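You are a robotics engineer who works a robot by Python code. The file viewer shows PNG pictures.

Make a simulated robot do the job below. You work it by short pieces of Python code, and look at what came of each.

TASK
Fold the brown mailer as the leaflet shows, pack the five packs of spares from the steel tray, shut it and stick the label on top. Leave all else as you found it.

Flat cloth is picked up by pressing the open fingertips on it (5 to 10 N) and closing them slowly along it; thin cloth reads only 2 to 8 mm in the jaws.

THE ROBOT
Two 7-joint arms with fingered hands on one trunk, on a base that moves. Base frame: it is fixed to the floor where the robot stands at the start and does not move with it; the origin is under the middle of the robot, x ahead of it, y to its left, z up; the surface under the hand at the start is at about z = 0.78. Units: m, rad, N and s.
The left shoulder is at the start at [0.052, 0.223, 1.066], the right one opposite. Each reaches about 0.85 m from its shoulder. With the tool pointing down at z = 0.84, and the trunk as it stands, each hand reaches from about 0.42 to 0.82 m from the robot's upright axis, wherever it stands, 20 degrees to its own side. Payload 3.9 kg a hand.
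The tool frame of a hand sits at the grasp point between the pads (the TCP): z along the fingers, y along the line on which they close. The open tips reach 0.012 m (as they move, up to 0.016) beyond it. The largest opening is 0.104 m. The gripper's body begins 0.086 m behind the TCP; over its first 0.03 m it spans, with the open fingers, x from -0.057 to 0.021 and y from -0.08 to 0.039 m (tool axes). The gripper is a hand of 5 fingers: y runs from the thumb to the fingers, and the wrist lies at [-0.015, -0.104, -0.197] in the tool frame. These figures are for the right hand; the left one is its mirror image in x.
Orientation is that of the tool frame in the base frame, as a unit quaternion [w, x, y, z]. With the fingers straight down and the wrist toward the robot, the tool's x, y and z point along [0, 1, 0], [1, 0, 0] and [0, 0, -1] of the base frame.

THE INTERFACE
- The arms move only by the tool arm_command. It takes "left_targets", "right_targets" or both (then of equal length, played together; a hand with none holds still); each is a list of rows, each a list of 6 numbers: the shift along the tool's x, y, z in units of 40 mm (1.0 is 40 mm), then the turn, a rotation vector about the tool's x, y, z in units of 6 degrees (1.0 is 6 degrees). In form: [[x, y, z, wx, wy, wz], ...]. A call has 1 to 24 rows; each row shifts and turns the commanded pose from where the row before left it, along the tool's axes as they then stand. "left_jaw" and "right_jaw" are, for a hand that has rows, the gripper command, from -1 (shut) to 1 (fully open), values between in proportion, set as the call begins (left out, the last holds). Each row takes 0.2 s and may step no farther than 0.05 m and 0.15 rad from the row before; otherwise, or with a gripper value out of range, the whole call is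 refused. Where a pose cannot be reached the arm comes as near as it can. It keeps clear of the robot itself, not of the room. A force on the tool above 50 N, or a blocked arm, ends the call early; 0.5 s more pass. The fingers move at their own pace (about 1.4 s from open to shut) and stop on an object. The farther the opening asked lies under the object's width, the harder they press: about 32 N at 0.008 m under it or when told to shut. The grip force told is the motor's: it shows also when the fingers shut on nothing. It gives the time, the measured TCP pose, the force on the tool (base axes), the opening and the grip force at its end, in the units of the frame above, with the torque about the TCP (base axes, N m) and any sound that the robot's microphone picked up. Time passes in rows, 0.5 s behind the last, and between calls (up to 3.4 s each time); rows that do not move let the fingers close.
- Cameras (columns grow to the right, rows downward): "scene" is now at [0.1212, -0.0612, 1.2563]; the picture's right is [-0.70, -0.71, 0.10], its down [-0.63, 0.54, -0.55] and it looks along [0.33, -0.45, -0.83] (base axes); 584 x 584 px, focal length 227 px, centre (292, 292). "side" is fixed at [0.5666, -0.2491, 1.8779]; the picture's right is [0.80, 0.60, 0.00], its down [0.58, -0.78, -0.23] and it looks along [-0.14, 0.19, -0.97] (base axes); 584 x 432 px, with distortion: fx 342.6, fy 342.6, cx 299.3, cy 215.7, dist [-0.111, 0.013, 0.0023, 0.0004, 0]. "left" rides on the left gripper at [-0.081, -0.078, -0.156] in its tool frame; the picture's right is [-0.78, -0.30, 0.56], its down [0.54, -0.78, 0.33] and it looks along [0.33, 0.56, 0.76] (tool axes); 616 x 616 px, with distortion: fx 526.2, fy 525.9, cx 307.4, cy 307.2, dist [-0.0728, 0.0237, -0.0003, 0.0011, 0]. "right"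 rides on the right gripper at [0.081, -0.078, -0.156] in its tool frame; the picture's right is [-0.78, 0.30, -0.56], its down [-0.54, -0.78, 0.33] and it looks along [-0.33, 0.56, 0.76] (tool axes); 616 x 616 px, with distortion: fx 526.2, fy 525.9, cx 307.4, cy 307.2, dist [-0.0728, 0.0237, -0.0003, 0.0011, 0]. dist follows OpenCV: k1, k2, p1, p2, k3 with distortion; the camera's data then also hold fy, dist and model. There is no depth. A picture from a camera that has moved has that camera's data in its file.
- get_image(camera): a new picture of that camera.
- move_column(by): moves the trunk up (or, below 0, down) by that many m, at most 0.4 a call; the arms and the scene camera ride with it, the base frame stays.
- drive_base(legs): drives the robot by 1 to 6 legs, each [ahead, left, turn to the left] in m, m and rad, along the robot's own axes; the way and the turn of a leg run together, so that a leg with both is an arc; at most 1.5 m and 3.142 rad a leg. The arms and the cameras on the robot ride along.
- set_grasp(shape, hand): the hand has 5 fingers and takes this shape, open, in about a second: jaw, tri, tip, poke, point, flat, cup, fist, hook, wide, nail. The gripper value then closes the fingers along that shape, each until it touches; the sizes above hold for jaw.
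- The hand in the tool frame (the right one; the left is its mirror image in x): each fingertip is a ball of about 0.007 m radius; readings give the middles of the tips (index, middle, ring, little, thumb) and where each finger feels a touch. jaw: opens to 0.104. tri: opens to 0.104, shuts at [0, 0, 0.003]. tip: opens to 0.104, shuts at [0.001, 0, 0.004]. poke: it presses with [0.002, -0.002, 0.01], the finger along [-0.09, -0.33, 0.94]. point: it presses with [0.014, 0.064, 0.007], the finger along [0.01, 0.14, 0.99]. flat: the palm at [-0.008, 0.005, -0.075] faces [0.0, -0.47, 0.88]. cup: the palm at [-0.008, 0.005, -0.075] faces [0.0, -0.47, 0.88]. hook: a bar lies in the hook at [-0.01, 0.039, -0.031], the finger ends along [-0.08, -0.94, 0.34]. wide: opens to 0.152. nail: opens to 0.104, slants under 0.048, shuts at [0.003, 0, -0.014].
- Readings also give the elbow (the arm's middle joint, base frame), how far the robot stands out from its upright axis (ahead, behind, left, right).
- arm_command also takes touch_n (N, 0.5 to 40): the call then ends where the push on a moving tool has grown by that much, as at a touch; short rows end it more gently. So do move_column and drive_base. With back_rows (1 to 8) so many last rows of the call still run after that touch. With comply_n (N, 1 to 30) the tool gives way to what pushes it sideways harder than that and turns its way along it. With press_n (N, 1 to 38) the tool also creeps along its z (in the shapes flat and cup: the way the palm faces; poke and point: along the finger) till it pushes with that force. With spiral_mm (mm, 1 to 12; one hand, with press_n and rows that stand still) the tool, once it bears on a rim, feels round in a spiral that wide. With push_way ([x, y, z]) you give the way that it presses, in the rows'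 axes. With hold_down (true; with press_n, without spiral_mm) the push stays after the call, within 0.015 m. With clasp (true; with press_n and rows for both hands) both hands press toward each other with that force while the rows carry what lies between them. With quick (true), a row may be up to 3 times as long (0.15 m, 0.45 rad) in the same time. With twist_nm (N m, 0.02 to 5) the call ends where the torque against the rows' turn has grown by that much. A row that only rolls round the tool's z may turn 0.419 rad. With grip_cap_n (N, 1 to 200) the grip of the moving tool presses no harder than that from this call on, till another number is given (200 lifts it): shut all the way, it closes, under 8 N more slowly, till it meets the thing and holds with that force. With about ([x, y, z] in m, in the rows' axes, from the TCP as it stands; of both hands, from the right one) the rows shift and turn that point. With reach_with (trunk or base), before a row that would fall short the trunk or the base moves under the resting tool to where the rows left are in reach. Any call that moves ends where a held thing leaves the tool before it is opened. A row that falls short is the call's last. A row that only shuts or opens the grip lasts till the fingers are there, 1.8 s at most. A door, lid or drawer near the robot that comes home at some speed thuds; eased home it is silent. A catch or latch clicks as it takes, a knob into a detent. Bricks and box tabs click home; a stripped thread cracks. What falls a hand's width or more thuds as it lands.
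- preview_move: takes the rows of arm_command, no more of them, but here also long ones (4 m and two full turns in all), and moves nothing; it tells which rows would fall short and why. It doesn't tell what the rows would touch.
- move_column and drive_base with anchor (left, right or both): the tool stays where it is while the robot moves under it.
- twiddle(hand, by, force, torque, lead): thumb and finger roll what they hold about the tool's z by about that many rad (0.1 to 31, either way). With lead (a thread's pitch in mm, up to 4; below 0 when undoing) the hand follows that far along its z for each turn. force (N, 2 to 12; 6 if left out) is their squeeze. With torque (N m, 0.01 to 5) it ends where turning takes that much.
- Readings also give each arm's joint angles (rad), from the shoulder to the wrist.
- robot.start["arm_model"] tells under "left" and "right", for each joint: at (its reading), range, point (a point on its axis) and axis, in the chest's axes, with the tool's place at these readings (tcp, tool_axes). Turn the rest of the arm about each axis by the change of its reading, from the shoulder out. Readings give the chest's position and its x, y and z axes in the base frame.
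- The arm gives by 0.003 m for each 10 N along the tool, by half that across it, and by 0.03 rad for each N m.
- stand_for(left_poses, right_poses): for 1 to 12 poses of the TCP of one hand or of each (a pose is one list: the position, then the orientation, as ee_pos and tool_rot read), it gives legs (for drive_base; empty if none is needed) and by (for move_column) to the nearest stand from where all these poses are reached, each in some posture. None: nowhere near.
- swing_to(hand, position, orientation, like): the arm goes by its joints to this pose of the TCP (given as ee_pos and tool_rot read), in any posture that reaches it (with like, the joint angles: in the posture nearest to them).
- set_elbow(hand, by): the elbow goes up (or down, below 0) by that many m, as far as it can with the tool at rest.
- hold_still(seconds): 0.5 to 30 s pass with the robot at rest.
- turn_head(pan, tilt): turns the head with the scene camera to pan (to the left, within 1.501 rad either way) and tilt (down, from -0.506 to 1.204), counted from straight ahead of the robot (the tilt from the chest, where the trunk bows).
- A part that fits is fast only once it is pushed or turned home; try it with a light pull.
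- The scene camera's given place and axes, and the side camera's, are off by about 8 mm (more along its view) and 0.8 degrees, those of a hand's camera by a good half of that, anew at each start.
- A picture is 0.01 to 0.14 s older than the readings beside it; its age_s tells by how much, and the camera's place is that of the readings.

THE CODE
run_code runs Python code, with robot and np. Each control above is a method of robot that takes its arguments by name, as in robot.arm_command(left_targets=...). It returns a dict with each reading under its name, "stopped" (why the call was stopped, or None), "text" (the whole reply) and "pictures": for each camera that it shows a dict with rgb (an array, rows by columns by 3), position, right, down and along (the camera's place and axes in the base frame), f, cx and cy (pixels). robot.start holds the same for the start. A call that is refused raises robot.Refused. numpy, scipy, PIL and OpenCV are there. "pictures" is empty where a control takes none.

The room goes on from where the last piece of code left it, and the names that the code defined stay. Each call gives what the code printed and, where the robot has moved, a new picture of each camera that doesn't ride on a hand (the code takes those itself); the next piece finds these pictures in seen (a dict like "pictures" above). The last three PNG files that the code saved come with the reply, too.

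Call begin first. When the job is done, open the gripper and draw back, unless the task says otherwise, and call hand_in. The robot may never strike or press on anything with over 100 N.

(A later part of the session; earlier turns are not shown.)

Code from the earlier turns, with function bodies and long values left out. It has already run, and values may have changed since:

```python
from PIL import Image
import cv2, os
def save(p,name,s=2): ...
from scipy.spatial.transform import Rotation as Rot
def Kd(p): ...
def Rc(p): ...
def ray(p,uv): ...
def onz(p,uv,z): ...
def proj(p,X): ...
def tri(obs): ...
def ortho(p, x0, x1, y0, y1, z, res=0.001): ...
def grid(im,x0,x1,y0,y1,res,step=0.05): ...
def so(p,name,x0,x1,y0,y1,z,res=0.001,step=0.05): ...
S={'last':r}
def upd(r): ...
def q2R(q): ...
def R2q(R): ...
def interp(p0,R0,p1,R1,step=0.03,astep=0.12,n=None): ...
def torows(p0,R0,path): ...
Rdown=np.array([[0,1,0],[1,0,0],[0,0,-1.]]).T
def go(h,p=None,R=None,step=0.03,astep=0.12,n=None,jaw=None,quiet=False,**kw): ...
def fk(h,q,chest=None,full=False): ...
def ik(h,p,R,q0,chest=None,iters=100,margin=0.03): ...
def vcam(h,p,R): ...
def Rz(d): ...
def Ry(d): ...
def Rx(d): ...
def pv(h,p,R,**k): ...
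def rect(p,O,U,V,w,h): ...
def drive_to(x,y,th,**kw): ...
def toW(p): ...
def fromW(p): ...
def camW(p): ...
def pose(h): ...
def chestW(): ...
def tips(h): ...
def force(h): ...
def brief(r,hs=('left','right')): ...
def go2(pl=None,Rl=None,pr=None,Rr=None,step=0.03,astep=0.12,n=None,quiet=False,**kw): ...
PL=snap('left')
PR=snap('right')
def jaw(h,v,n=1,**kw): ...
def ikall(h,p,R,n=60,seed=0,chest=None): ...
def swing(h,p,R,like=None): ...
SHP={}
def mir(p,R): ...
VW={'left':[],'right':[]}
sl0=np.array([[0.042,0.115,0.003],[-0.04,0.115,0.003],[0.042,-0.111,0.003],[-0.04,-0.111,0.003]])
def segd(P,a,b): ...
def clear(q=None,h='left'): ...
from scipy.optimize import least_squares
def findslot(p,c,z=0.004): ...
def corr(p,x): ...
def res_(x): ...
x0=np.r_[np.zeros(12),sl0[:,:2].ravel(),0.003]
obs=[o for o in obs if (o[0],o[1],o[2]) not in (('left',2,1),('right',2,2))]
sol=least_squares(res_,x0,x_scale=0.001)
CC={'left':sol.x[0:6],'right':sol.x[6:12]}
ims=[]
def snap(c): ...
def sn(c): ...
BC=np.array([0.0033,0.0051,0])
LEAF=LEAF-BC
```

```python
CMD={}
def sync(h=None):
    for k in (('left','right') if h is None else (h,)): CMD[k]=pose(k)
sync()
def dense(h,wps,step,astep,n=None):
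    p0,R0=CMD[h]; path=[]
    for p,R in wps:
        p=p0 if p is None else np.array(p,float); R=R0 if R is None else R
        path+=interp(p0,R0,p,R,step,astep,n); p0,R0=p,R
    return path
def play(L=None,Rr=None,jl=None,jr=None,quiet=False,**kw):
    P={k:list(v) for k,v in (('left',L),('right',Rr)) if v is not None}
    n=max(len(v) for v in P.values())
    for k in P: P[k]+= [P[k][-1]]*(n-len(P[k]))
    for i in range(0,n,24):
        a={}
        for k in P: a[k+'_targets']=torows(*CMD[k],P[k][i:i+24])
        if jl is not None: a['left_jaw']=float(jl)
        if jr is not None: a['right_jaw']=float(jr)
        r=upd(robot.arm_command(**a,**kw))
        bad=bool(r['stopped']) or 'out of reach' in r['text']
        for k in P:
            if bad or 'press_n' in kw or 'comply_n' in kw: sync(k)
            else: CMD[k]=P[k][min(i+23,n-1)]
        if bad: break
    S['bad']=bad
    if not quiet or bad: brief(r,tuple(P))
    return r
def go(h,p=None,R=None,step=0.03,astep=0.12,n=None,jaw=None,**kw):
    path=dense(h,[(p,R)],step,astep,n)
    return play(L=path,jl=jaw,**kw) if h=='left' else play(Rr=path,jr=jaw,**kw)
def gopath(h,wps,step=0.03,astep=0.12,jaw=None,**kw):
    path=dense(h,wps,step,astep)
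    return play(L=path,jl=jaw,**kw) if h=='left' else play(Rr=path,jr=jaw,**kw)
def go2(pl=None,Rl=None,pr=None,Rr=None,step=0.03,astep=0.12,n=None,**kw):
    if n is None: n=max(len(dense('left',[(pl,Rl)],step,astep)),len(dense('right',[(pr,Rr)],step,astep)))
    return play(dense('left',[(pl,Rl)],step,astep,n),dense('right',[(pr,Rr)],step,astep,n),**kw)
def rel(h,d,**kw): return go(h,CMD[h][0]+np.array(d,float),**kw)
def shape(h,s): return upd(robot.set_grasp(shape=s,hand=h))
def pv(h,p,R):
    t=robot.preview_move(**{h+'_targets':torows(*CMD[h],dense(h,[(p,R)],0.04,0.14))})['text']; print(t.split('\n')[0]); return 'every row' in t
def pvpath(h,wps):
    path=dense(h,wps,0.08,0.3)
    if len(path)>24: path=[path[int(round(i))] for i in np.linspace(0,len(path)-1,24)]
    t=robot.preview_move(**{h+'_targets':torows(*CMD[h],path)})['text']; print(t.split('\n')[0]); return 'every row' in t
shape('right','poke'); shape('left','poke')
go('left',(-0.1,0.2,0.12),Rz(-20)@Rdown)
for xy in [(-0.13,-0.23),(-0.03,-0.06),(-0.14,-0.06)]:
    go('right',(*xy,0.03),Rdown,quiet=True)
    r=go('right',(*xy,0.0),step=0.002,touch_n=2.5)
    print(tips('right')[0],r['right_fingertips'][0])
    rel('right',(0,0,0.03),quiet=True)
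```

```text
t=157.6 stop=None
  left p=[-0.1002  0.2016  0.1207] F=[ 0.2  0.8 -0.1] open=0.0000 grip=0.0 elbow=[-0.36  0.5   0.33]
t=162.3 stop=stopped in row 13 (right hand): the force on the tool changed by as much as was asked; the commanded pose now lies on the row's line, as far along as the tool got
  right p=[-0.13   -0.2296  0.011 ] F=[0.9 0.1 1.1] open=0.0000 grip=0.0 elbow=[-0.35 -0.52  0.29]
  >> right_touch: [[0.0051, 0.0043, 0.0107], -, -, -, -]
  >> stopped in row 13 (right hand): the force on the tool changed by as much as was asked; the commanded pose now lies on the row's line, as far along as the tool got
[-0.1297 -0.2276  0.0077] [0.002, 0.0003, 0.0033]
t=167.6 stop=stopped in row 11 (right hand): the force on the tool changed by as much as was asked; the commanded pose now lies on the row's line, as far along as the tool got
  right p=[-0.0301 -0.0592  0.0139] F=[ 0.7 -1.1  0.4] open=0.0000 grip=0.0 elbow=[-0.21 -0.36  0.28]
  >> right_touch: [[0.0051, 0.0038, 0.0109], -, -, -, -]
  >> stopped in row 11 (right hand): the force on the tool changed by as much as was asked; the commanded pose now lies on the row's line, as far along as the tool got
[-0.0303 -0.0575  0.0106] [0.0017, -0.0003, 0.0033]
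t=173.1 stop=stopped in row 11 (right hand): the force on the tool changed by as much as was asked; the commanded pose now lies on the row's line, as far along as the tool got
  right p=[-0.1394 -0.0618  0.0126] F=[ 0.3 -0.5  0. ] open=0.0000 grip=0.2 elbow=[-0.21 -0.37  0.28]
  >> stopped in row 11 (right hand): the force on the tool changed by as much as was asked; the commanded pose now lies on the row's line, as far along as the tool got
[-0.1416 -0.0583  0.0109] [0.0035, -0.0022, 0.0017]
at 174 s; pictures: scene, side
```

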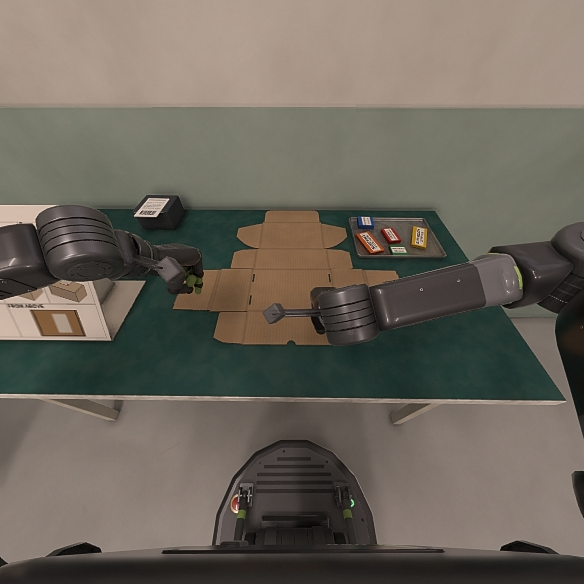

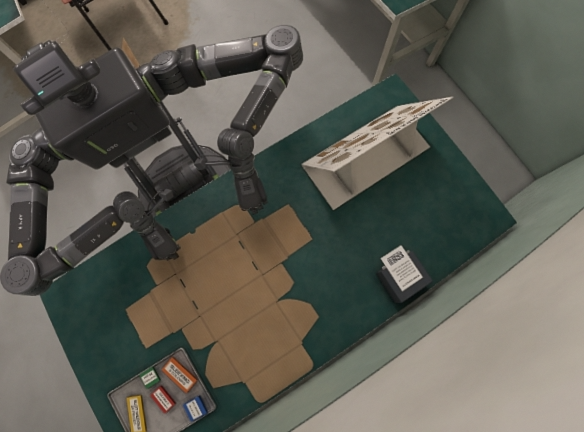

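```python
go2((-0.12,0.33,0.25),Rdown,(-0.12,-0.36,0.25),Rdown); print(clear())
def my(P): return [(x,-y) for x,y in P]
ear=[(0.080,0.114),(0.080,0.183),(0.084,0.187),(0.1535,0.187),(0.1665,0.162),(0.1695,0.114)]
dust=[(0.173,0.106),(0.175,0.122),(0.181,0.139),(0.199,0.163),(0.238,0.193),(0.285,0.193),(0.312,0.108),(0.312,0.106)]
side=[(-0.078,0.118),(0.078,0.118),(0.078,0.213),(-0.078,0.213)]
spine=[(-0.074,0.213),(0.074,0.213),(0.074,0.220),(-0.074,0.220)]
inner=[(-0.074,0.220),(0.074,0.220),(0.069,0.312),(0.055,0.312),(0.053,0.315),(0.028,0.315),(0.026,0.312),(-0.026,0.312),(-0.028,0.315),(-0.053,0.315),(-0.055,0.312),(-0.069,0.312)]
PAN={'base':(None,None,None,[(-0.0765,-0.118),(0.0765,-0.118),(0.0765,0.118),(-0.0765,0.118)]),
 'F':('base',(-0.0765,0),(0,1,0),[(-0.0765,-0.115),(-0.171,-0.115),(-0.171,-0.011),(-0.161,0),(-0.171,0.011),(-0.171,0.115),(-0.0765,0.115)]),
 'B':('base',(0.0765,0),(0,-1,0),[(0.0765,-0.115),(0.170,-0.115),(0.170,0.115),(0.0765,0.115)]),
 'eFL':('F',(0,0.114),(1,0,0),[(-x,y) for x,y in ear]),'eFR':('F',(0,-0.114),(-1,0,0),[(-x,-y) for x,y in ear]),
 'eBL':('B',(0,0.114),(1,0,0),ear),'eBR':('B',(0,-0.114),(-1,0,0),my(ear)),
 'lid':('B',(0.170,0),(0,-1,0),[(0.170,-0.107),(0.317,-0.107),(0.317,0.107),(0.170,0.107)]),
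 'dL':('lid',(0,0.106),(1,0,0),dust),'dR':('lid',(0,-0.106),(-1,0,0),my(dust)),
 'tuck':('lid',(0.317,0),(0,-1,0),[(0.317,-0.102),(0.378,-0.102),(0.392,-0.096),(0.398,-0.082),(0.398,0.082),(0.392,0.096),(0.378,0.102),(0.317,0.102)]),
 'sL':('base',(0,0.118),(1,0,0),side),'pL':('sL',(0,0.213),(1,0,0),spine),'iL':('pL',(0,0.220),(1,0,0),inner),
 'sR':('base',(0,-0.118),(-1,0,0),my(side)),'pR':('sR',(0,-0.213),(-1,0,0),my(spine)),'iR':('pR',(0,-0.220),(-1,0,0),my(inner))}
ST={k:0.0 for k in PAN if k!='base'}; ST.update(x=0.,y=0.,z=0.,yaw=0.,pitch=0.,roll=0.)
ZH=0.0015
def frames(st):
    T={'base':(Rz(st['yaw'])@Ry(st['pitch'])@Rx(st['roll']),np.array([st['x'],st['y'],st['z']]))}
    for k,(par,pt,ax,_) in PAN.items():
        if par is None: continue
        R,t=T[par]; Q=Rot.from_rotvec(np.radians(st[k])*np.array(ax,float)).as_matrix(); c=np.array([*pt,ZH])
        T[k]=(R@Q,R@(c-Q@c)+t)
    return T
def onp(k,xy,dz=0.0,st=None):
    R,t=frames(ST if st is None else st)[k]; return R@np.array([xy[0],xy[1],ZH+dz])+t
def polys(st,dz=0.0):
    T=frames(st); return {k:np.c_[np.array(PAN[k][3]),np.full(len(PAN[k][3]),ZH+dz)]@T[k][0].T+T[k][1] for k in PAN}
def overlay(p,st=None,s=2,crop=None,extra=None,draw=True):
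    st=ST if st is None else st
    im=np.asarray(p['rgb']).astype(np.uint8); x0,y0=0,0
    if crop is not None: x0,y0,x1,y1=crop; im=im[y0:y1,x0:x1]
    im=cv2.resize(im,None,fx=s,fy=s,interpolation=cv2.INTER_CUBIC); ov=im.copy()
    if draw:
      for k,P in polys(st).items():
        Q=np.concatenate([np.linspace(P[i],P[(i+1)%len(P)],6) for i in range(len(P))])
        Xc=(Q-p['position'])@Rc(p); ok=(Xc[:,2]>0.02)&(np.hypot(Xc[:,0],Xc[:,1])<1.6*Xc[:,2])
        uv=((proj(p,Q)-[x0,y0]+.5)*s-.5)
        for i in range(len(uv)-1):
            if ok[i] and ok[i+1]: cv2.line(ov,tuple((uv[i]*16).astype(int)),tuple((uv[i+1]*16).astype(int)),(0,255,255),1,cv2.LINE_AA,4)
    if extra is not None:
        for u in (proj(p,extra)-[x0,y0]+.5)*s-.5: cv2.circle(ov,(int(u[0]),int(u[1])),3,(255,0,0),-1)
    return cv2.addWeighted(ov,.6,im,.4,0)
def sv(im,name): Image.fromarray(im).save(name)
from scipy import ndimage as ndi
def brown(p):
    a=np.asarray(p['rgb']).astype(float); return a[...,0]-a[...,1]
outline=[]
def seg(a,b,n): outline.extend(np.linspace(a,b,n+2)[1:-1])
for s_ in (1,-1):
    seg((-0.171,s_*0.02),(-0.171,s_*0.11),6); seg((-0.15,s_*0.187),(-0.09,s_*0.187),4); seg((0.09,s_*0.187),(0.15,s_*0.187),4)
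    seg((-0.074,s_*0.225),(-0.069,s_*0.31),4); seg((0.074,s_*0.225),(0.069,s_*0.31),4); seg((-0.02,s_*0.312),(0.02,s_*0.312),2)
    seg((0.24,s_*0.193),(0.285,s_*0.193),3); seg((0.285,s_*0.193),(0.312,s_*0.108),5); seg((0.325,s_*0.102),(0.375,s_*0.102),3)
outline=np.c_[np.array(outline),np.full(len(outline),0.002)]
for c in ('scene','side'):
    p=snap(c); b=cv2.resize(brown(p),None,fx=4,fy=4,interpolation=cv2.INTER_CUBIC)
    m=b>(np.percentile(b,95)-25)/2*0.6
    D=(ndi.distance_transform_edt(m)-ndi.distance_transform_edt(~m))/4; D=D-np.sign(D)*0.125
    def f(x):
        uv=(proj(corr(p,x),outline)+.5)*4-.5
        return np.r_[ndi.map_coordinates(D,[uv[:,1],uv[:,0]],order=1),x[:3]/0.02,x[3:]/0.03]
    s1=least_squares(f,np.zeros(6),x_scale=0.001,loss='soft_l1',diff_step=None,jac='3-point'); print(c,s1.x,np.abs(s1.fun).mean())
    CC[c]=s1.x
    sv(overlay(corr(p,s1.x),s=4,crop=(150,180,450,380) if c=='scene' else (100,190,340,420)),c+'_o.png')
```

```text
t=177.7 stop=None
  left p=[-0.1219  0.3289  0.2528] F=[-0.3  0.1  0.4] open=0.0000 grip=0.1 elbow=[-0.43  0.53  0.33]
  right p=[-0.1193 -0.3595  0.2527] F=[-0.3  0.4 -0.1] open=0.0000 grip=0.1 elbow=[-0.44 -0.55  0.32]
0.091
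scene [-0.0038 -0.0034 -0.0034 -0.0008 -0.0015  0.0004] 0.2118537844980858
side [-0.0036 -0.0043  0.0108 -0.     -0.0055 -0.0117] 0.204431042527301
at 178 s; pictures: scene, side, scene_o.png, side_o.png
```

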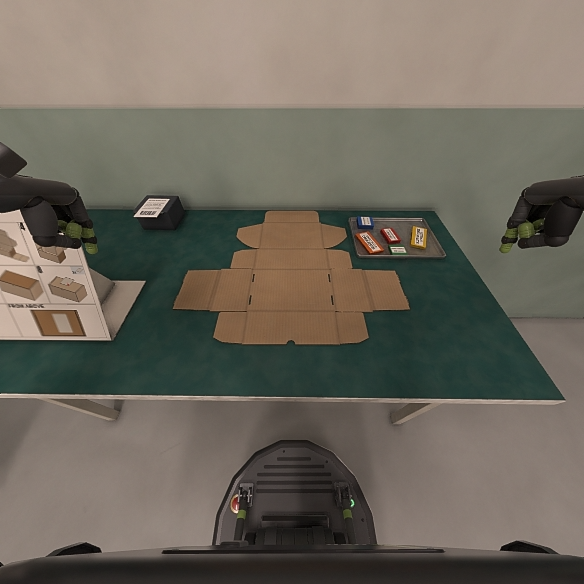

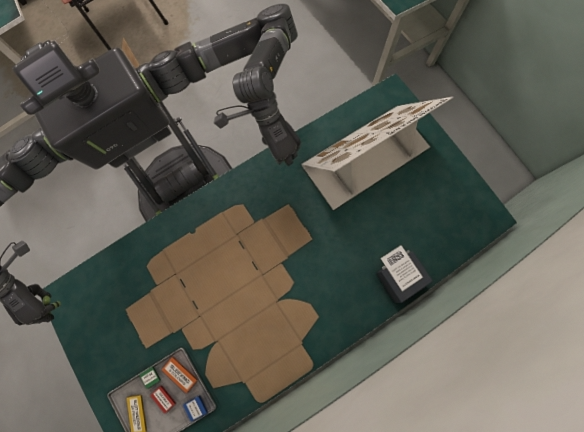

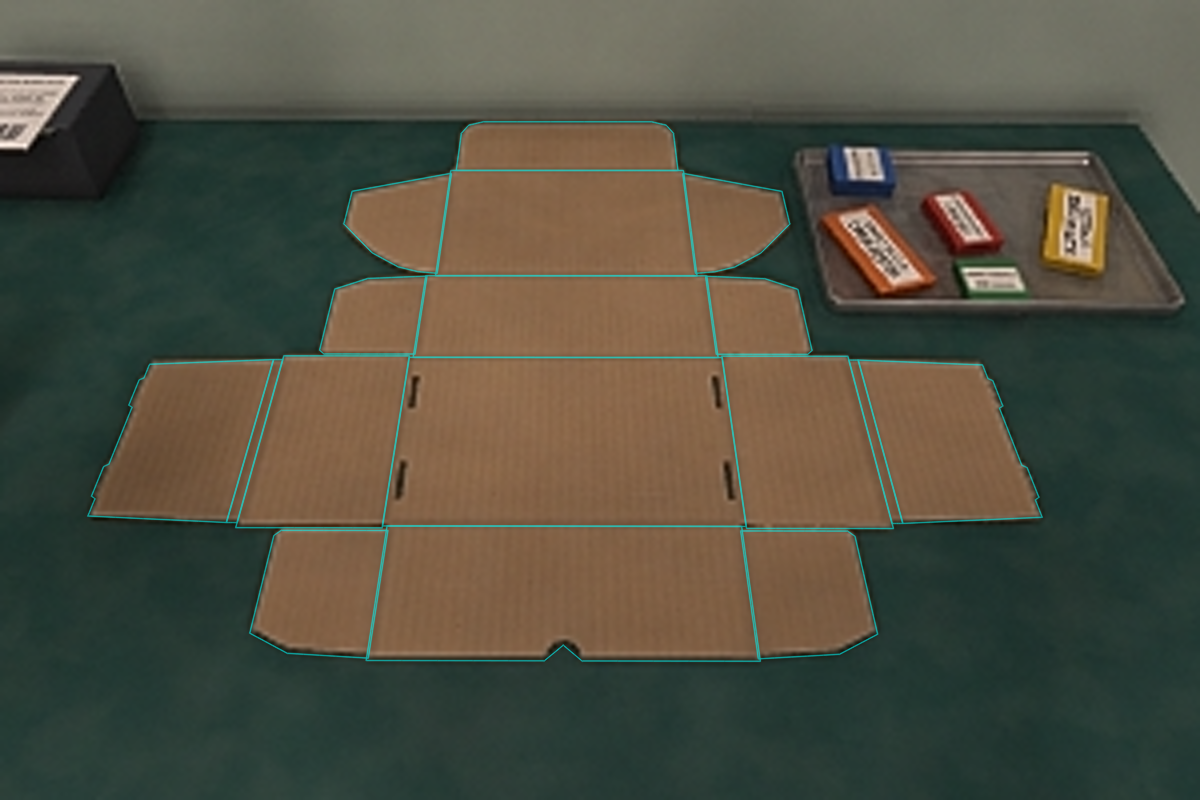

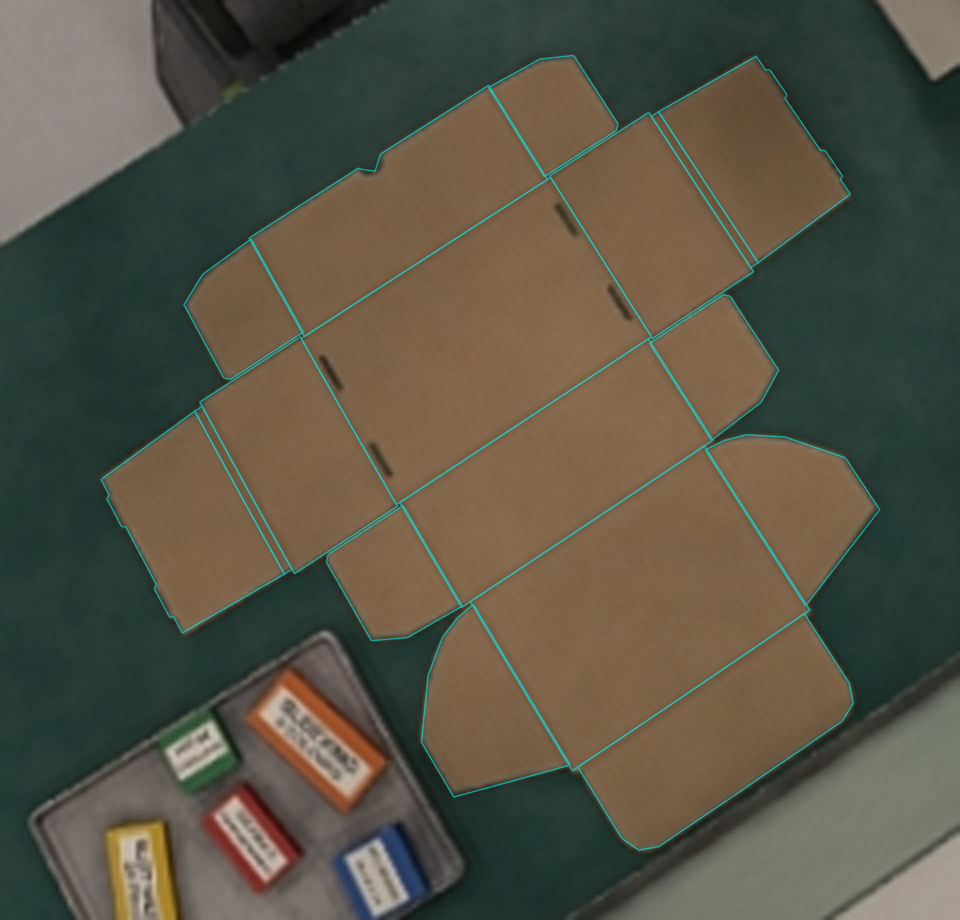

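```python
def touches(h):
    for l in S['last']['text'].split('\n'):
        if l.startswith(h+'_touch'): return l
def look(names=('scene',),s=2,draw=True,**k):
    out={}
    for c in names:
        p=snap(c); out[c]=p; S[c]=p
        if c=='scene':
            u=proj(p,[[ST['x'],ST['y'],0.08]])[0].astype(int); crop=(max(0,u[0]-150),max(0,u[1]-120),u[0]+150,u[1]+120); ss=4
        elif c=='side':
            u=proj(p,[[ST['x'],ST['y'],0.05]])[0].astype(int); crop=(max(0,u[0]-120),max(0,u[1]-110),u[0]+120,min(432,u[1]+110)); ss=4
        else: crop=None; ss=1.6
        sv(overlay(p,s=ss,crop=crop,draw=draw,**k),c+'_o.png')
    return out
def still(h,n=3,**kw):
    path=[CMD[h]]*n
    return play(L=path,**kw) if h=='left' else play(Rr=path,**kw)
def jaw(h,v,n=1,quiet=True,**kw):
    return still(h,n,quiet=quiet,**{('jl' if h=='left' else 'jr'):v},**kw)
def hold(h,f=10,n=6):
    return still(h,n,press_n=f,hold_down=True)
shape('left','jaw'); jaw('left',-0.7)
shape('right','nail'); jaw('right',-0.15)
Rh=Rz(-70)@Rdown
Rn=Ry(-10)@Rdown
print(pv('left',(0.03,0.06,0.02),Rh), pv('right',(-0.16,-0.05,0.02),Rn))
go2((0.03,0.06,0.1),Rh,(-0.155,-0.05,0.1),Rn); print(clear())
go('left',(0.03,0.06,0.025))
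go('left',(0.03,0.06,0.0),step=0.003,touch_n=4)
hold('left',10)
go('right',(-0.155,-0.05,0.02))
print(tips('right'),tips('left'))
look(('scene','right'),extra=tips('right'))
```

```text
every row is in reach
every row is in reach
True True
t=187.2 stop=None
  left p=[0.029  0.0614 0.102 ] F=[0.5 0.5 0.5] open=0.0145 grip=0.0 elbow=[-0.22  0.37  0.3 ]
  right p=[-0.1577 -0.0454  0.0987] F=[0.5 0.5 0.6] open=0.0433 grip=0.0 elbow=[-0.2  -0.34  0.32]
0.141
t=188.4 stop=None
  left p=[0.0295 0.0613 0.0252] F=[ 1.2  0.2 -1.1] open=0.0145 grip=0.2 elbow=[-0.22  0.37  0.27]
t=190.3 stop=stopped in row 7 (left hand): the force on the tool changed by as much as was asked; the commanded pose now lies on the row's line, as far along as the tool got
  left p=[0.0299 0.0595 0.0156] F=[-0.5 -0.1  2.1] open=0.0155 grip=0.1 elbow=[-0.22  0.36  0.26]
  >> left_touch: [-, -, -, -, [-0.0044, -0.0188, 0.0118]]
  >> stopped in row 7 (left hand): the force on the tool changed by as much as was asked; the commanded pose now lies on the row's line, as far along as the tool got
t=191.7 stop=None
  left p=[0.0296 0.0605 0.0153] F=[-1.   1.7 10.3] open=0.0159 grip=0.1 elbow=[-0.22  0.36  0.26]
  >> left_mean force: [-0.69, 0.89, 8.52]
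  >> left_touch: [[-0.0107, 0.0155, 0.0116], -, -, -, [-0.0042, -0.0206, 0.012]]
  >> right_mean force: [0.19, -0.1, 0.03]
t=193.4 stop=None
  right p=[-0.1563 -0.0459  0.018 ] F=[-0.2  0.3  0.1] open=0.0433 grip=0.1 elbow=[-0.2  -0.34  0.28]
  >> left_touch: [-, -, -, -, [-0.0043, -0.0197, 0.0122]]
[[-0.1299 -0.0453  0.0367]
 [-0.1683 -0.0545  0.0637]
 [-0.1731 -0.0704  0.0713]
 [-0.1739 -0.0815  0.0777]
 [-0.1884 -0.0448  0.0277]] [[0.0289 0.0444 0.011 ]
 [0.044  0.0502 0.0109]
 [0.0613 0.0551 0.0152]
 [0.0754 0.0596 0.0277]
 [0.0238 0.0752 0.0128]]
at 193 s; pictures: scene, side, scene_o.png, right_o.png
```

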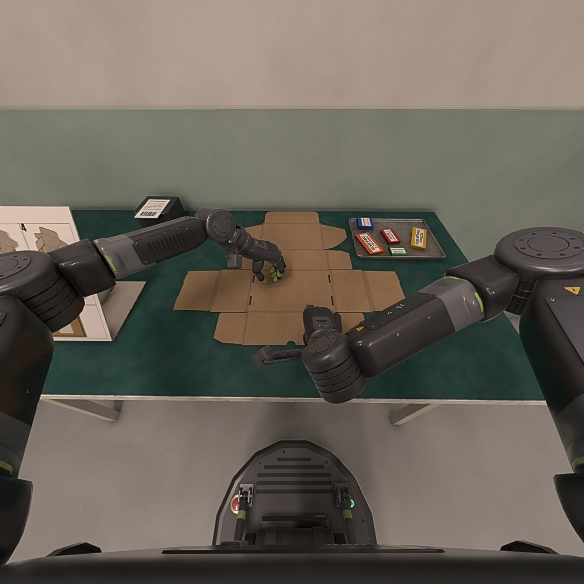

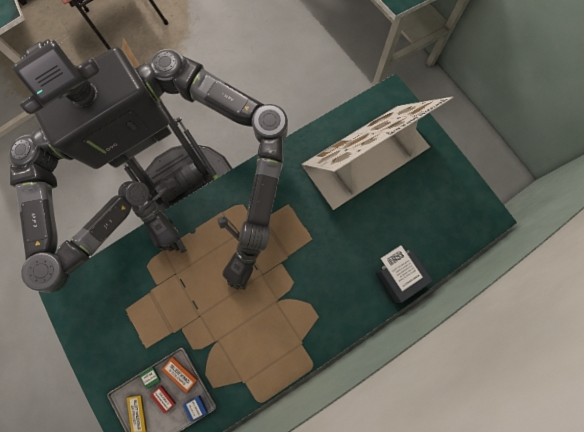

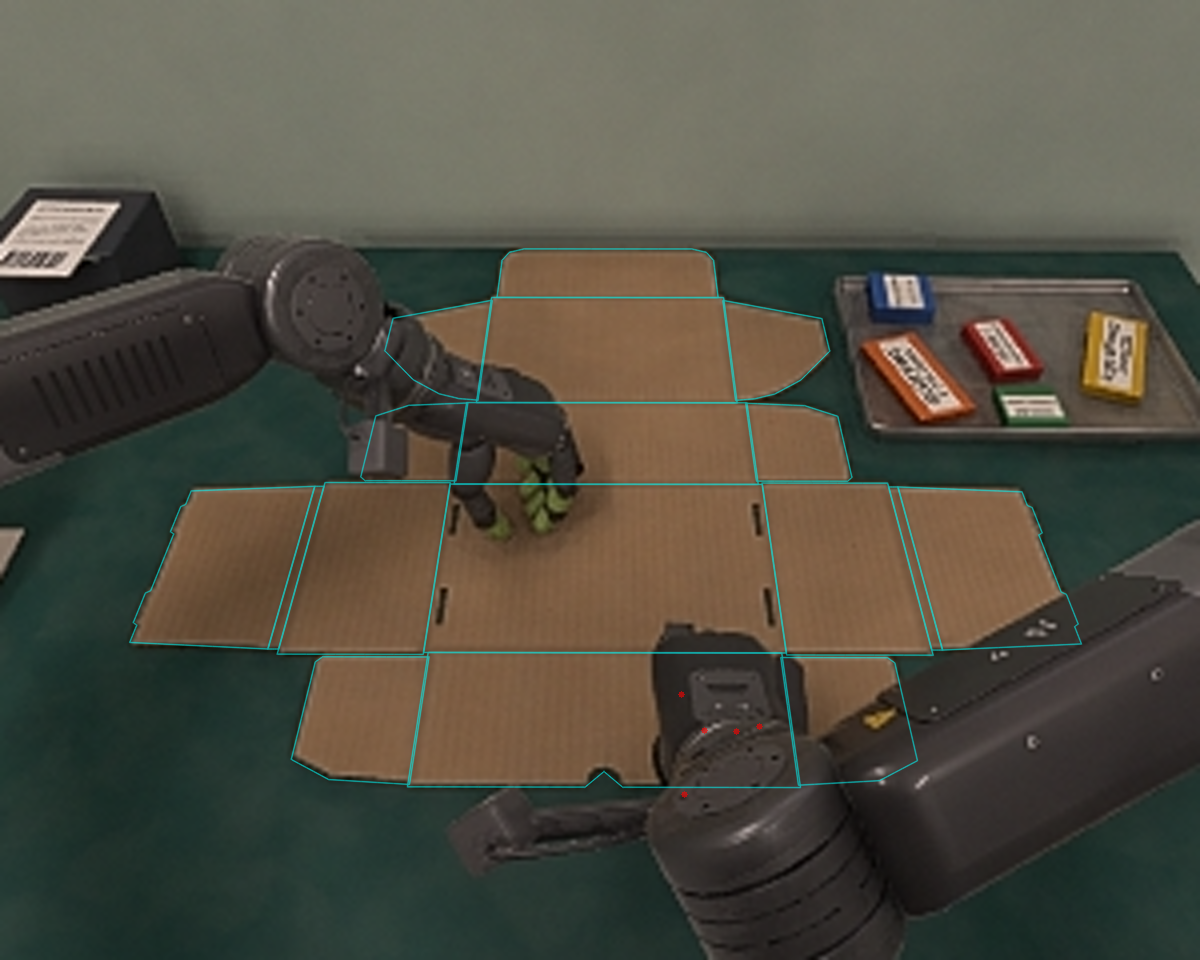

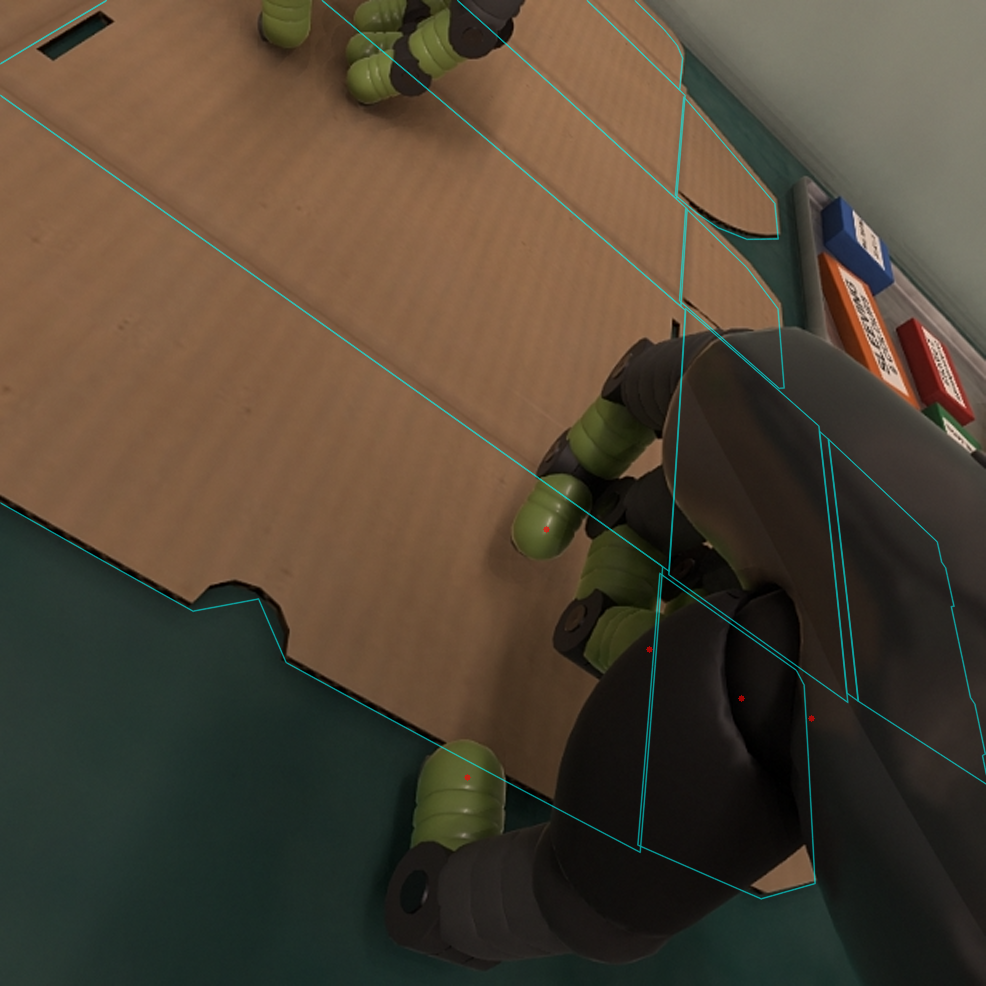

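```python
def st(h,i=4):
    print(h,'tcp',pose(h)[0],'tip',tips(h)[i],'F',force(h).round(1),touches(h),'| other F',force('left' if h=='right' else 'right').round(1))
go('right',CMD['right'][0]+[0,0,-0.025],step=0.002,touch_n=2.0,quiet=True); st('right')
still('right',4,press_n=2.5,quiet=True); st('right')
for i in range(8):
    rel('right',(0.002,0,0),quiet=True); st('right')
    if force('right')[0]<-5: break
look(('right',),extra=tips('right'),draw=False)
```

```text
t=196.4 stop=stopped in row 13 (right hand): the force on the tool changed by as much as was asked; the commanded pose now lies on the row's line, as far along as the tool got
  right p=[-0.1583 -0.0474 -0.0008] F=[-1.2  0.  -0.6] open=0.0433 grip=0.0 elbow=[-0.2  -0.33  0.26]
  >> left_touch: [-, -, -, -, [-0.0042, -0.0189, 0.0117]]
  >> stopped in row 13 (right hand): the force on the tool changed by as much as was asked; the commanded pose now lies on the row's line, as far along as the tool got
right tcp [-0.1583 -0.0474 -0.0008] tip [-0.1903 -0.0462  0.0089] F [-1.2  0.  -0.6] None | other F [-1.5  2.1  9.1]
right tcp [-0.1575 -0.0455 -0.0004] tip [-0.1896 -0.0444  0.0093] F [-0.5 -0.6  2.4] right_touch: [-, -, -, -, [-0.0028, -0.0327, -0.0068]] | other F [-1.7  1.6  8.8]
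right tcp [-0.1564 -0.0469 -0.0012] tip [-0.1885 -0.0458  0.0085] F [-1.5 -0.1  3. ] right_touch: [-, -, -, -, [-0.0032, -0.0339, -0.0073]] | other F [-2.1  1.1  9.6]
right tcp [-0.1527 -0.0458 -0.002 ] tip [-0.1832 -0.0451  0.0083] F [-1.  -0.8  1.2] right_touch: [-, -, -, -, [-0.002, -0.0324, -0.0063]] | other F [-3.3  1.1 10.4]
right tcp [-0.1518 -0.0471 -0.0005] tip [-0.1843 -0.0466  0.0085] F [-1.6 -1.2  2.7] right_touch: [-, -, -, -, [-0.0034, -0.034, -0.0073]] | other F [-1.4  1.4  8.8]
right tcp [-0.1495 -0.0456 -0.0015] tip [-0.1828 -0.0437  0.0076] F [-1.1  0.1  2.9] right_touch: [-, -, -, -, [-0.0028, -0.0338, -0.0068]] | other F [-0.  -1.7  8.9]
right tcp [-0.1476 -0.0454 -0.0011] tip [-0.1798 -0.0436  0.0089] F [-0.9 -0.2  1.8] right_touch: [-, -, -, -, [-0.0024, -0.0331, -0.007]] | other F [-1.1 -1.  11.2]
right tcp [-0.1451 -0.0467 -0.0015] tip [-0.1778 -0.0444  0.008 ] F [0.2 0.2 1.4] right_touch: [-, -, -, -, [-0.0028, -0.0333, -0.0067]] | other F [ 0.5 -2.7  9.7]
right tcp [-0.1451 -0.047  -0.0015] tip [-0.1775 -0.0473  0.0085] F [-3.7 -1.   4.3] right_touch: [-, -, -, -, [-0.0033, -0.0306, -0.007]] | other F [-0.5  0.6 11.4]
right tcp [-0.1426 -0.0466 -0.0014] tip [-0.1752 -0.0456  0.0066] F [-5.9 -1.1  3.8] right_touch: [-, -, -, -, [-0.0025, -0.0301, -0.0057]] | other F [0.4 1.2 9.5]
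at 204 s; pictures: scene, side, right_o.png
```

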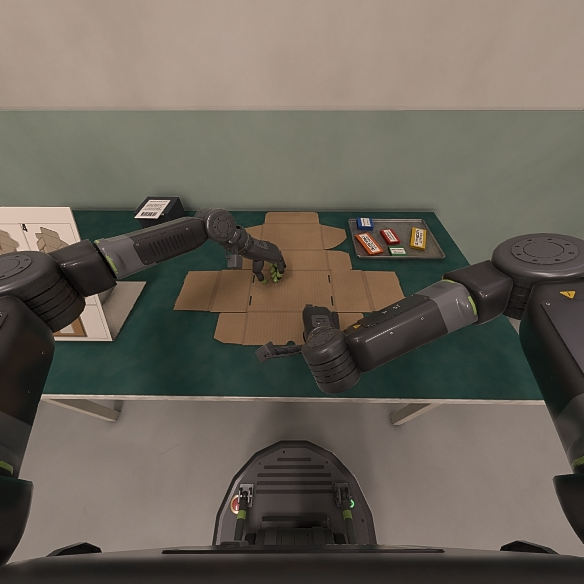

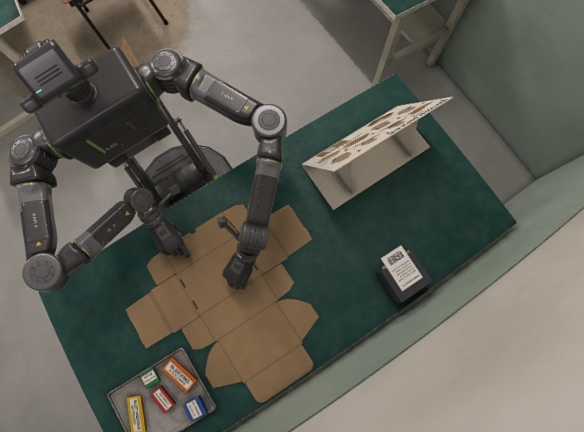

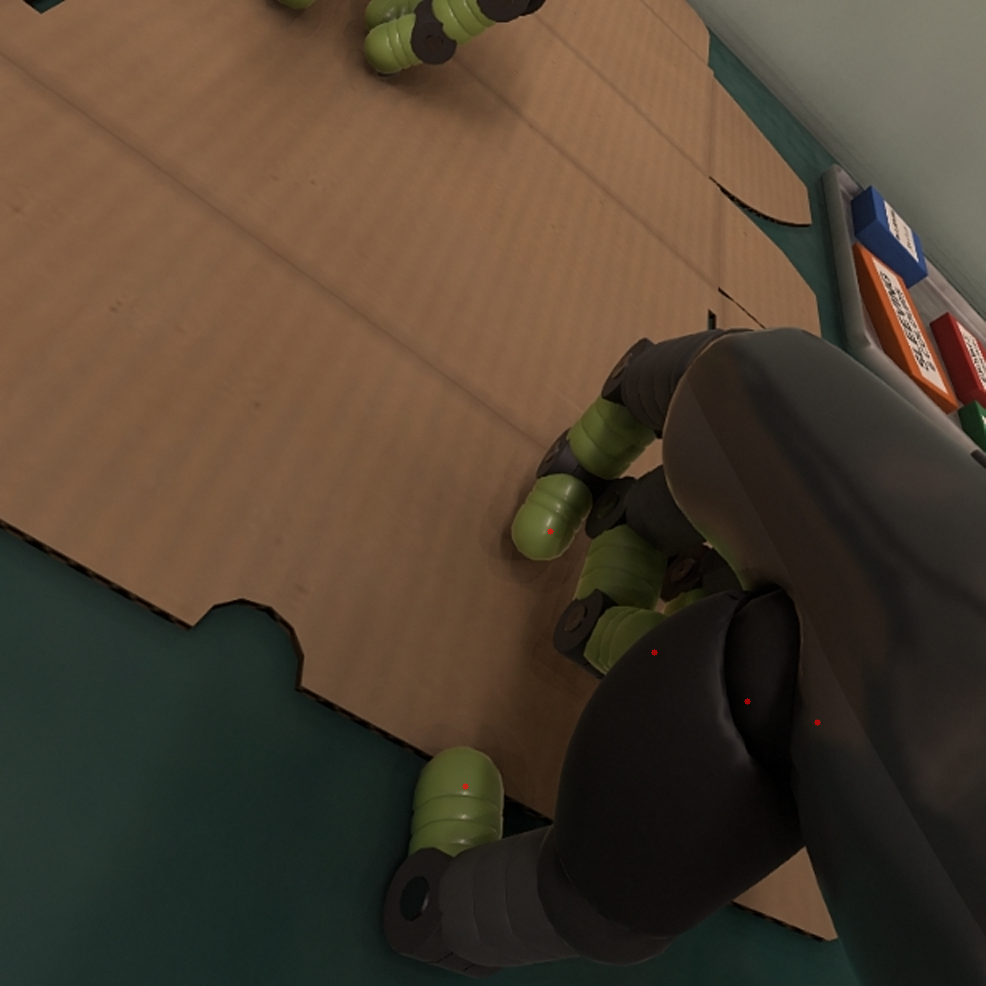

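```python
for i in range(5):
    rel('right',(0.0003,0,0.003),n=2,quiet=True); st('right')
look(('right','scene'),extra=tips('right'),draw=True)
```

```text
right tcp [-0.1428 -0.0468 -0.0011] tip [-0.1752 -0.0447  0.0087] F [-5.8 -1.2  0. ] right_touch: [-, -, -, -, [-0.0012, -0.0251, -0.0061]] | other F [-1.3  2.1  9.3]
right tcp [-0.1421 -0.046   0.0021] tip [-0.1739 -0.045   0.0107] F [-5.1 -1.   0.8] right_touch: [-, -, -, -, [-0.002, -0.0245, -0.0062]] | other F [0.8 0.7 8.7]
right tcp [-0.143  -0.0466  0.0056] tip [-0.1743 -0.0457  0.0148] F [-2.8 -0.3 -0.6] right_touch: [-, -, -, -, [-0.0021, -0.0237, -0.0075]] | other F [ 0.7  1.6 10.3]
right tcp [-0.1397 -0.046   0.0097] tip [-0.1712 -0.0448  0.0185] F [ 0.9 -0.   0.2] None | other F [ 0.7  1.2 10.6]
right tcp [-0.1402 -0.0478  0.0139] tip [-0.1717 -0.0465  0.0228] F [-0.7 -0.   0.1] None | other F [1.4 0.7 9.6]
at 208 s; pictures: scene, side, right_o.png, scene_o.png
```

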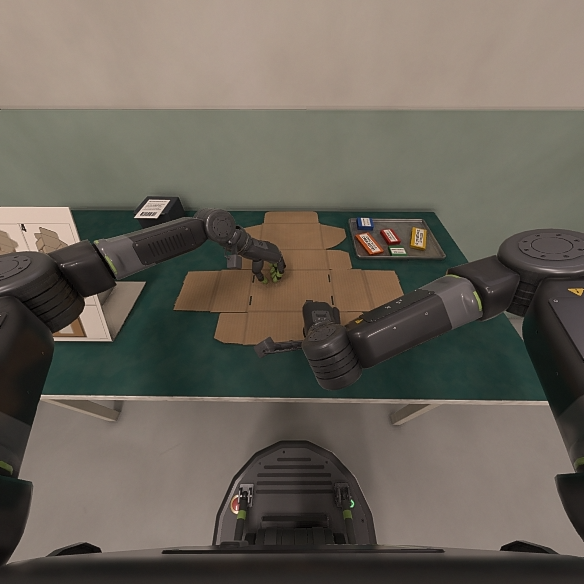

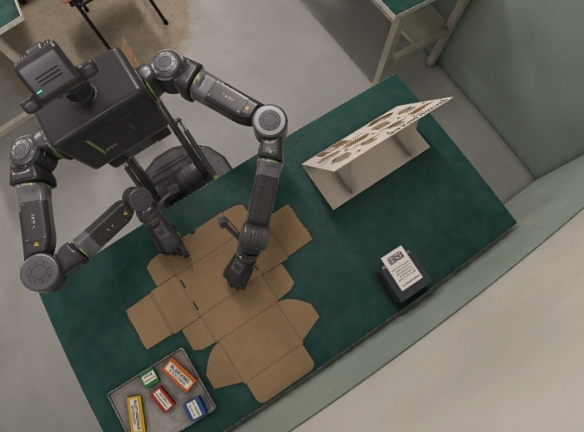

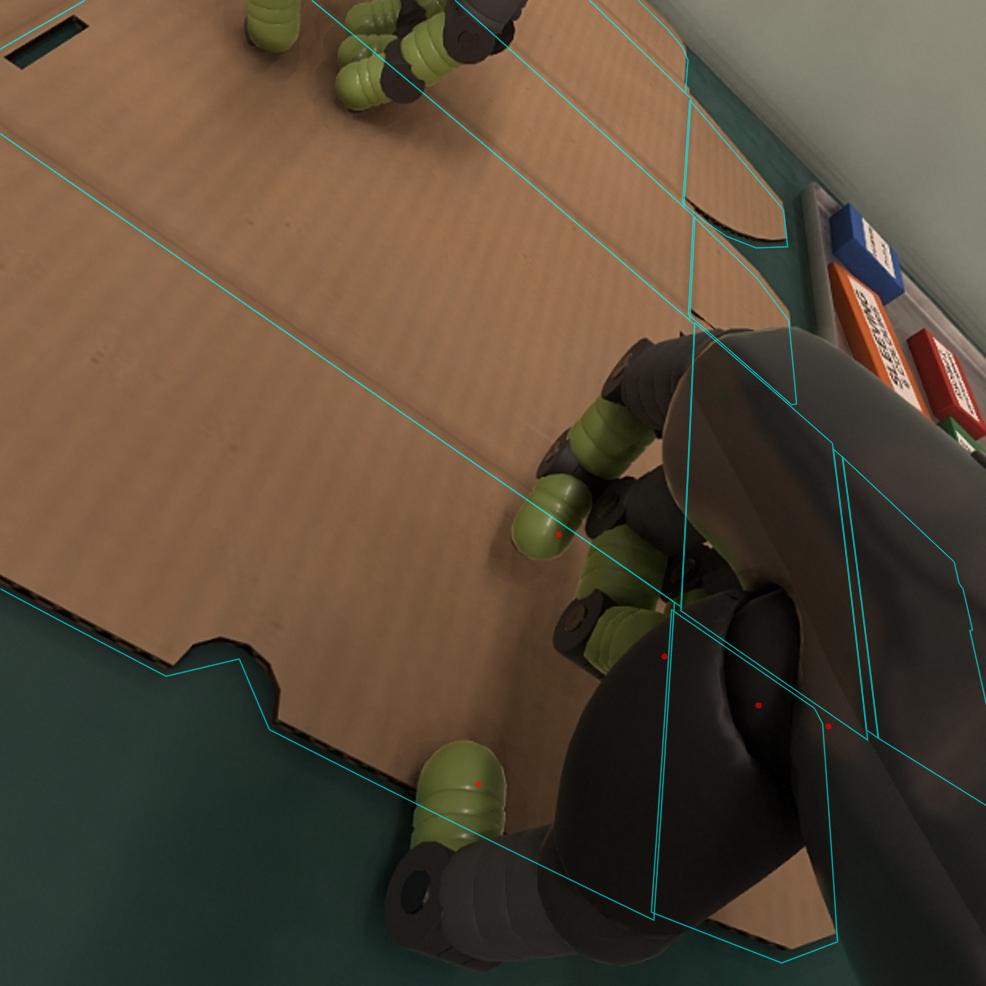

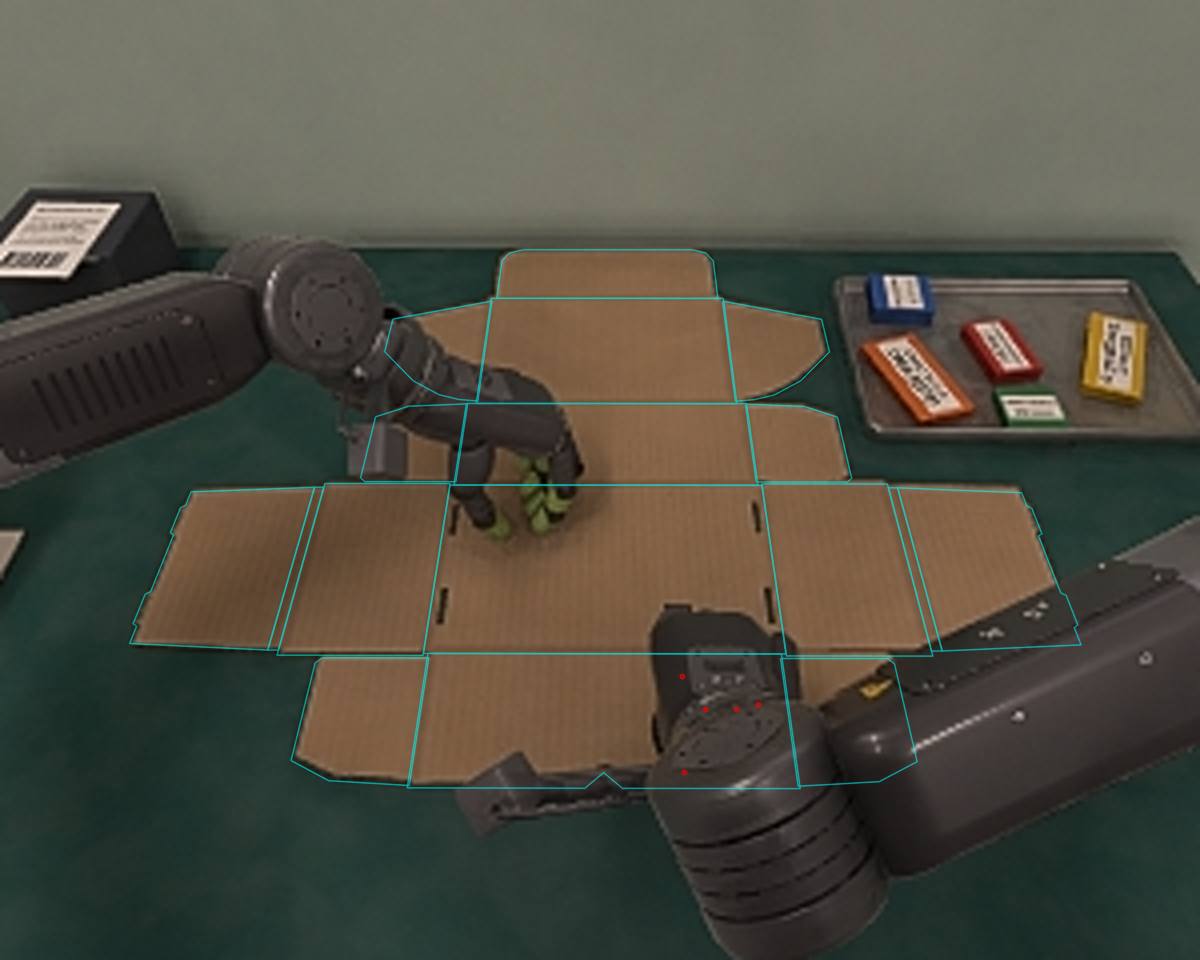

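```python
def way(h,v): 
    v=np.array(v,float); return [float(a) for a in CMD[h][1].T@(v/np.linalg.norm(v))]
go('right',(-0.152,-0.03,0.010),Rn,quiet=True)
hold('left',15,5)
go('right',(-0.152,-0.03,-0.004),step=0.002,touch_n=2.5,quiet=True); st('right')
still('right',3,press_n=2.0,quiet=True); st('right')
rel('right',(0.016,0,0),step=0.001,touch_n=4.5,quiet=True); st('right')
rel('right',(0.001,0,0.024),step=0.0015,press_n=5,push_way=way('right',(1,0,0)),quiet=True); st('right')
look(('right','scene'),extra=tips('right'),draw=True)
```

```text
t=210.2 stop=None
  left p=[0.0314 0.0597 0.0162] F=[-0.1  1.2 16. ] open=0.0157 grip=0.1 elbow=[-0.22  0.36  0.26]
  >> left_mean force: [0.09, 1.55, 14.05]
  >> left_touch: [-, -, -, -, [-0.0035, -0.019, 0.0122]]
  >> right_mean force: [-0.11, -0.04, -0.11]
t=212.2 stop=stopped in row 7 (right hand): the force on the tool changed by as much as was asked; the commanded pose now lies on the row's line, as far along as the tool got
  right p=[-0.1516 -0.0309 -0.0014] F=[ 0.  -0.3 -0.3] open=0.0439 grip=0.1 elbow=[-0.19 -0.32  0.26]
  >> left_touch: [[-0.0102, 0.0154, 0.0121], -, -, -, [-0.0038, -0.0193, 0.0115]]
  >> stopped in row 7 (right hand): the force on the tool changed by as much as was asked; the commanded pose now lies on the row's line, as far along as the tool got
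right tcp [-0.1516 -0.0309 -0.0014] tip [-0.1831 -0.0297  0.0075] F [ 0.  -0.3 -0.3] None | other F [ 0.4  0.8 15.2]
right tcp [-0.1521 -0.0309 -0.0016] tip [-0.1836 -0.0296  0.0073] F [-0.5 -0.3  1.7] right_touch: [-, -, -, -, [-0.0033, -0.0324, -0.0073]] | other F [-1.2  1.9 16.7]
t=216.3 stop=stopped in row 13 (right hand): the force on the tool changed by as much as was asked; the commanded pose now lies on the row's line, as far along as the tool got
  right p=[-0.1427 -0.0333 -0.001 ] F=[-1.7  0.6  3.7] open=0.0434 grip=0.1 elbow=[-0.2  -0.32  0.26]
  >> left_touch: [-, -, -, -, [-0.0035, -0.0182, 0.0115]]
  >> right_touch: [-, -, -, -, [-0.0019, -0.0302, -0.0072]]
  >> stopped in row 13 (right hand): the force on the tool changed by as much as was asked; the commanded pose now lies on the row's line, as far along as the tool got
right tcp [-0.1427 -0.0333 -0.001 ] tip [-0.1742 -0.0319  0.0087] F [-1.7  0.6  3.7] right_touch: [-, -, -, -, [-0.0019, -0.0302, -0.0072]] | other F [-0.7  0.6 16. ]
right tcp [-0.1363 -0.0316  0.0207] tip [-0.1681 -0.0305  0.0302] F [ 0.6 -0.1 -0.2] None | other F [-0.4  0.8 16. ]
at 220 s; pictures: scene, side, right_o.png, scene_o.png
```

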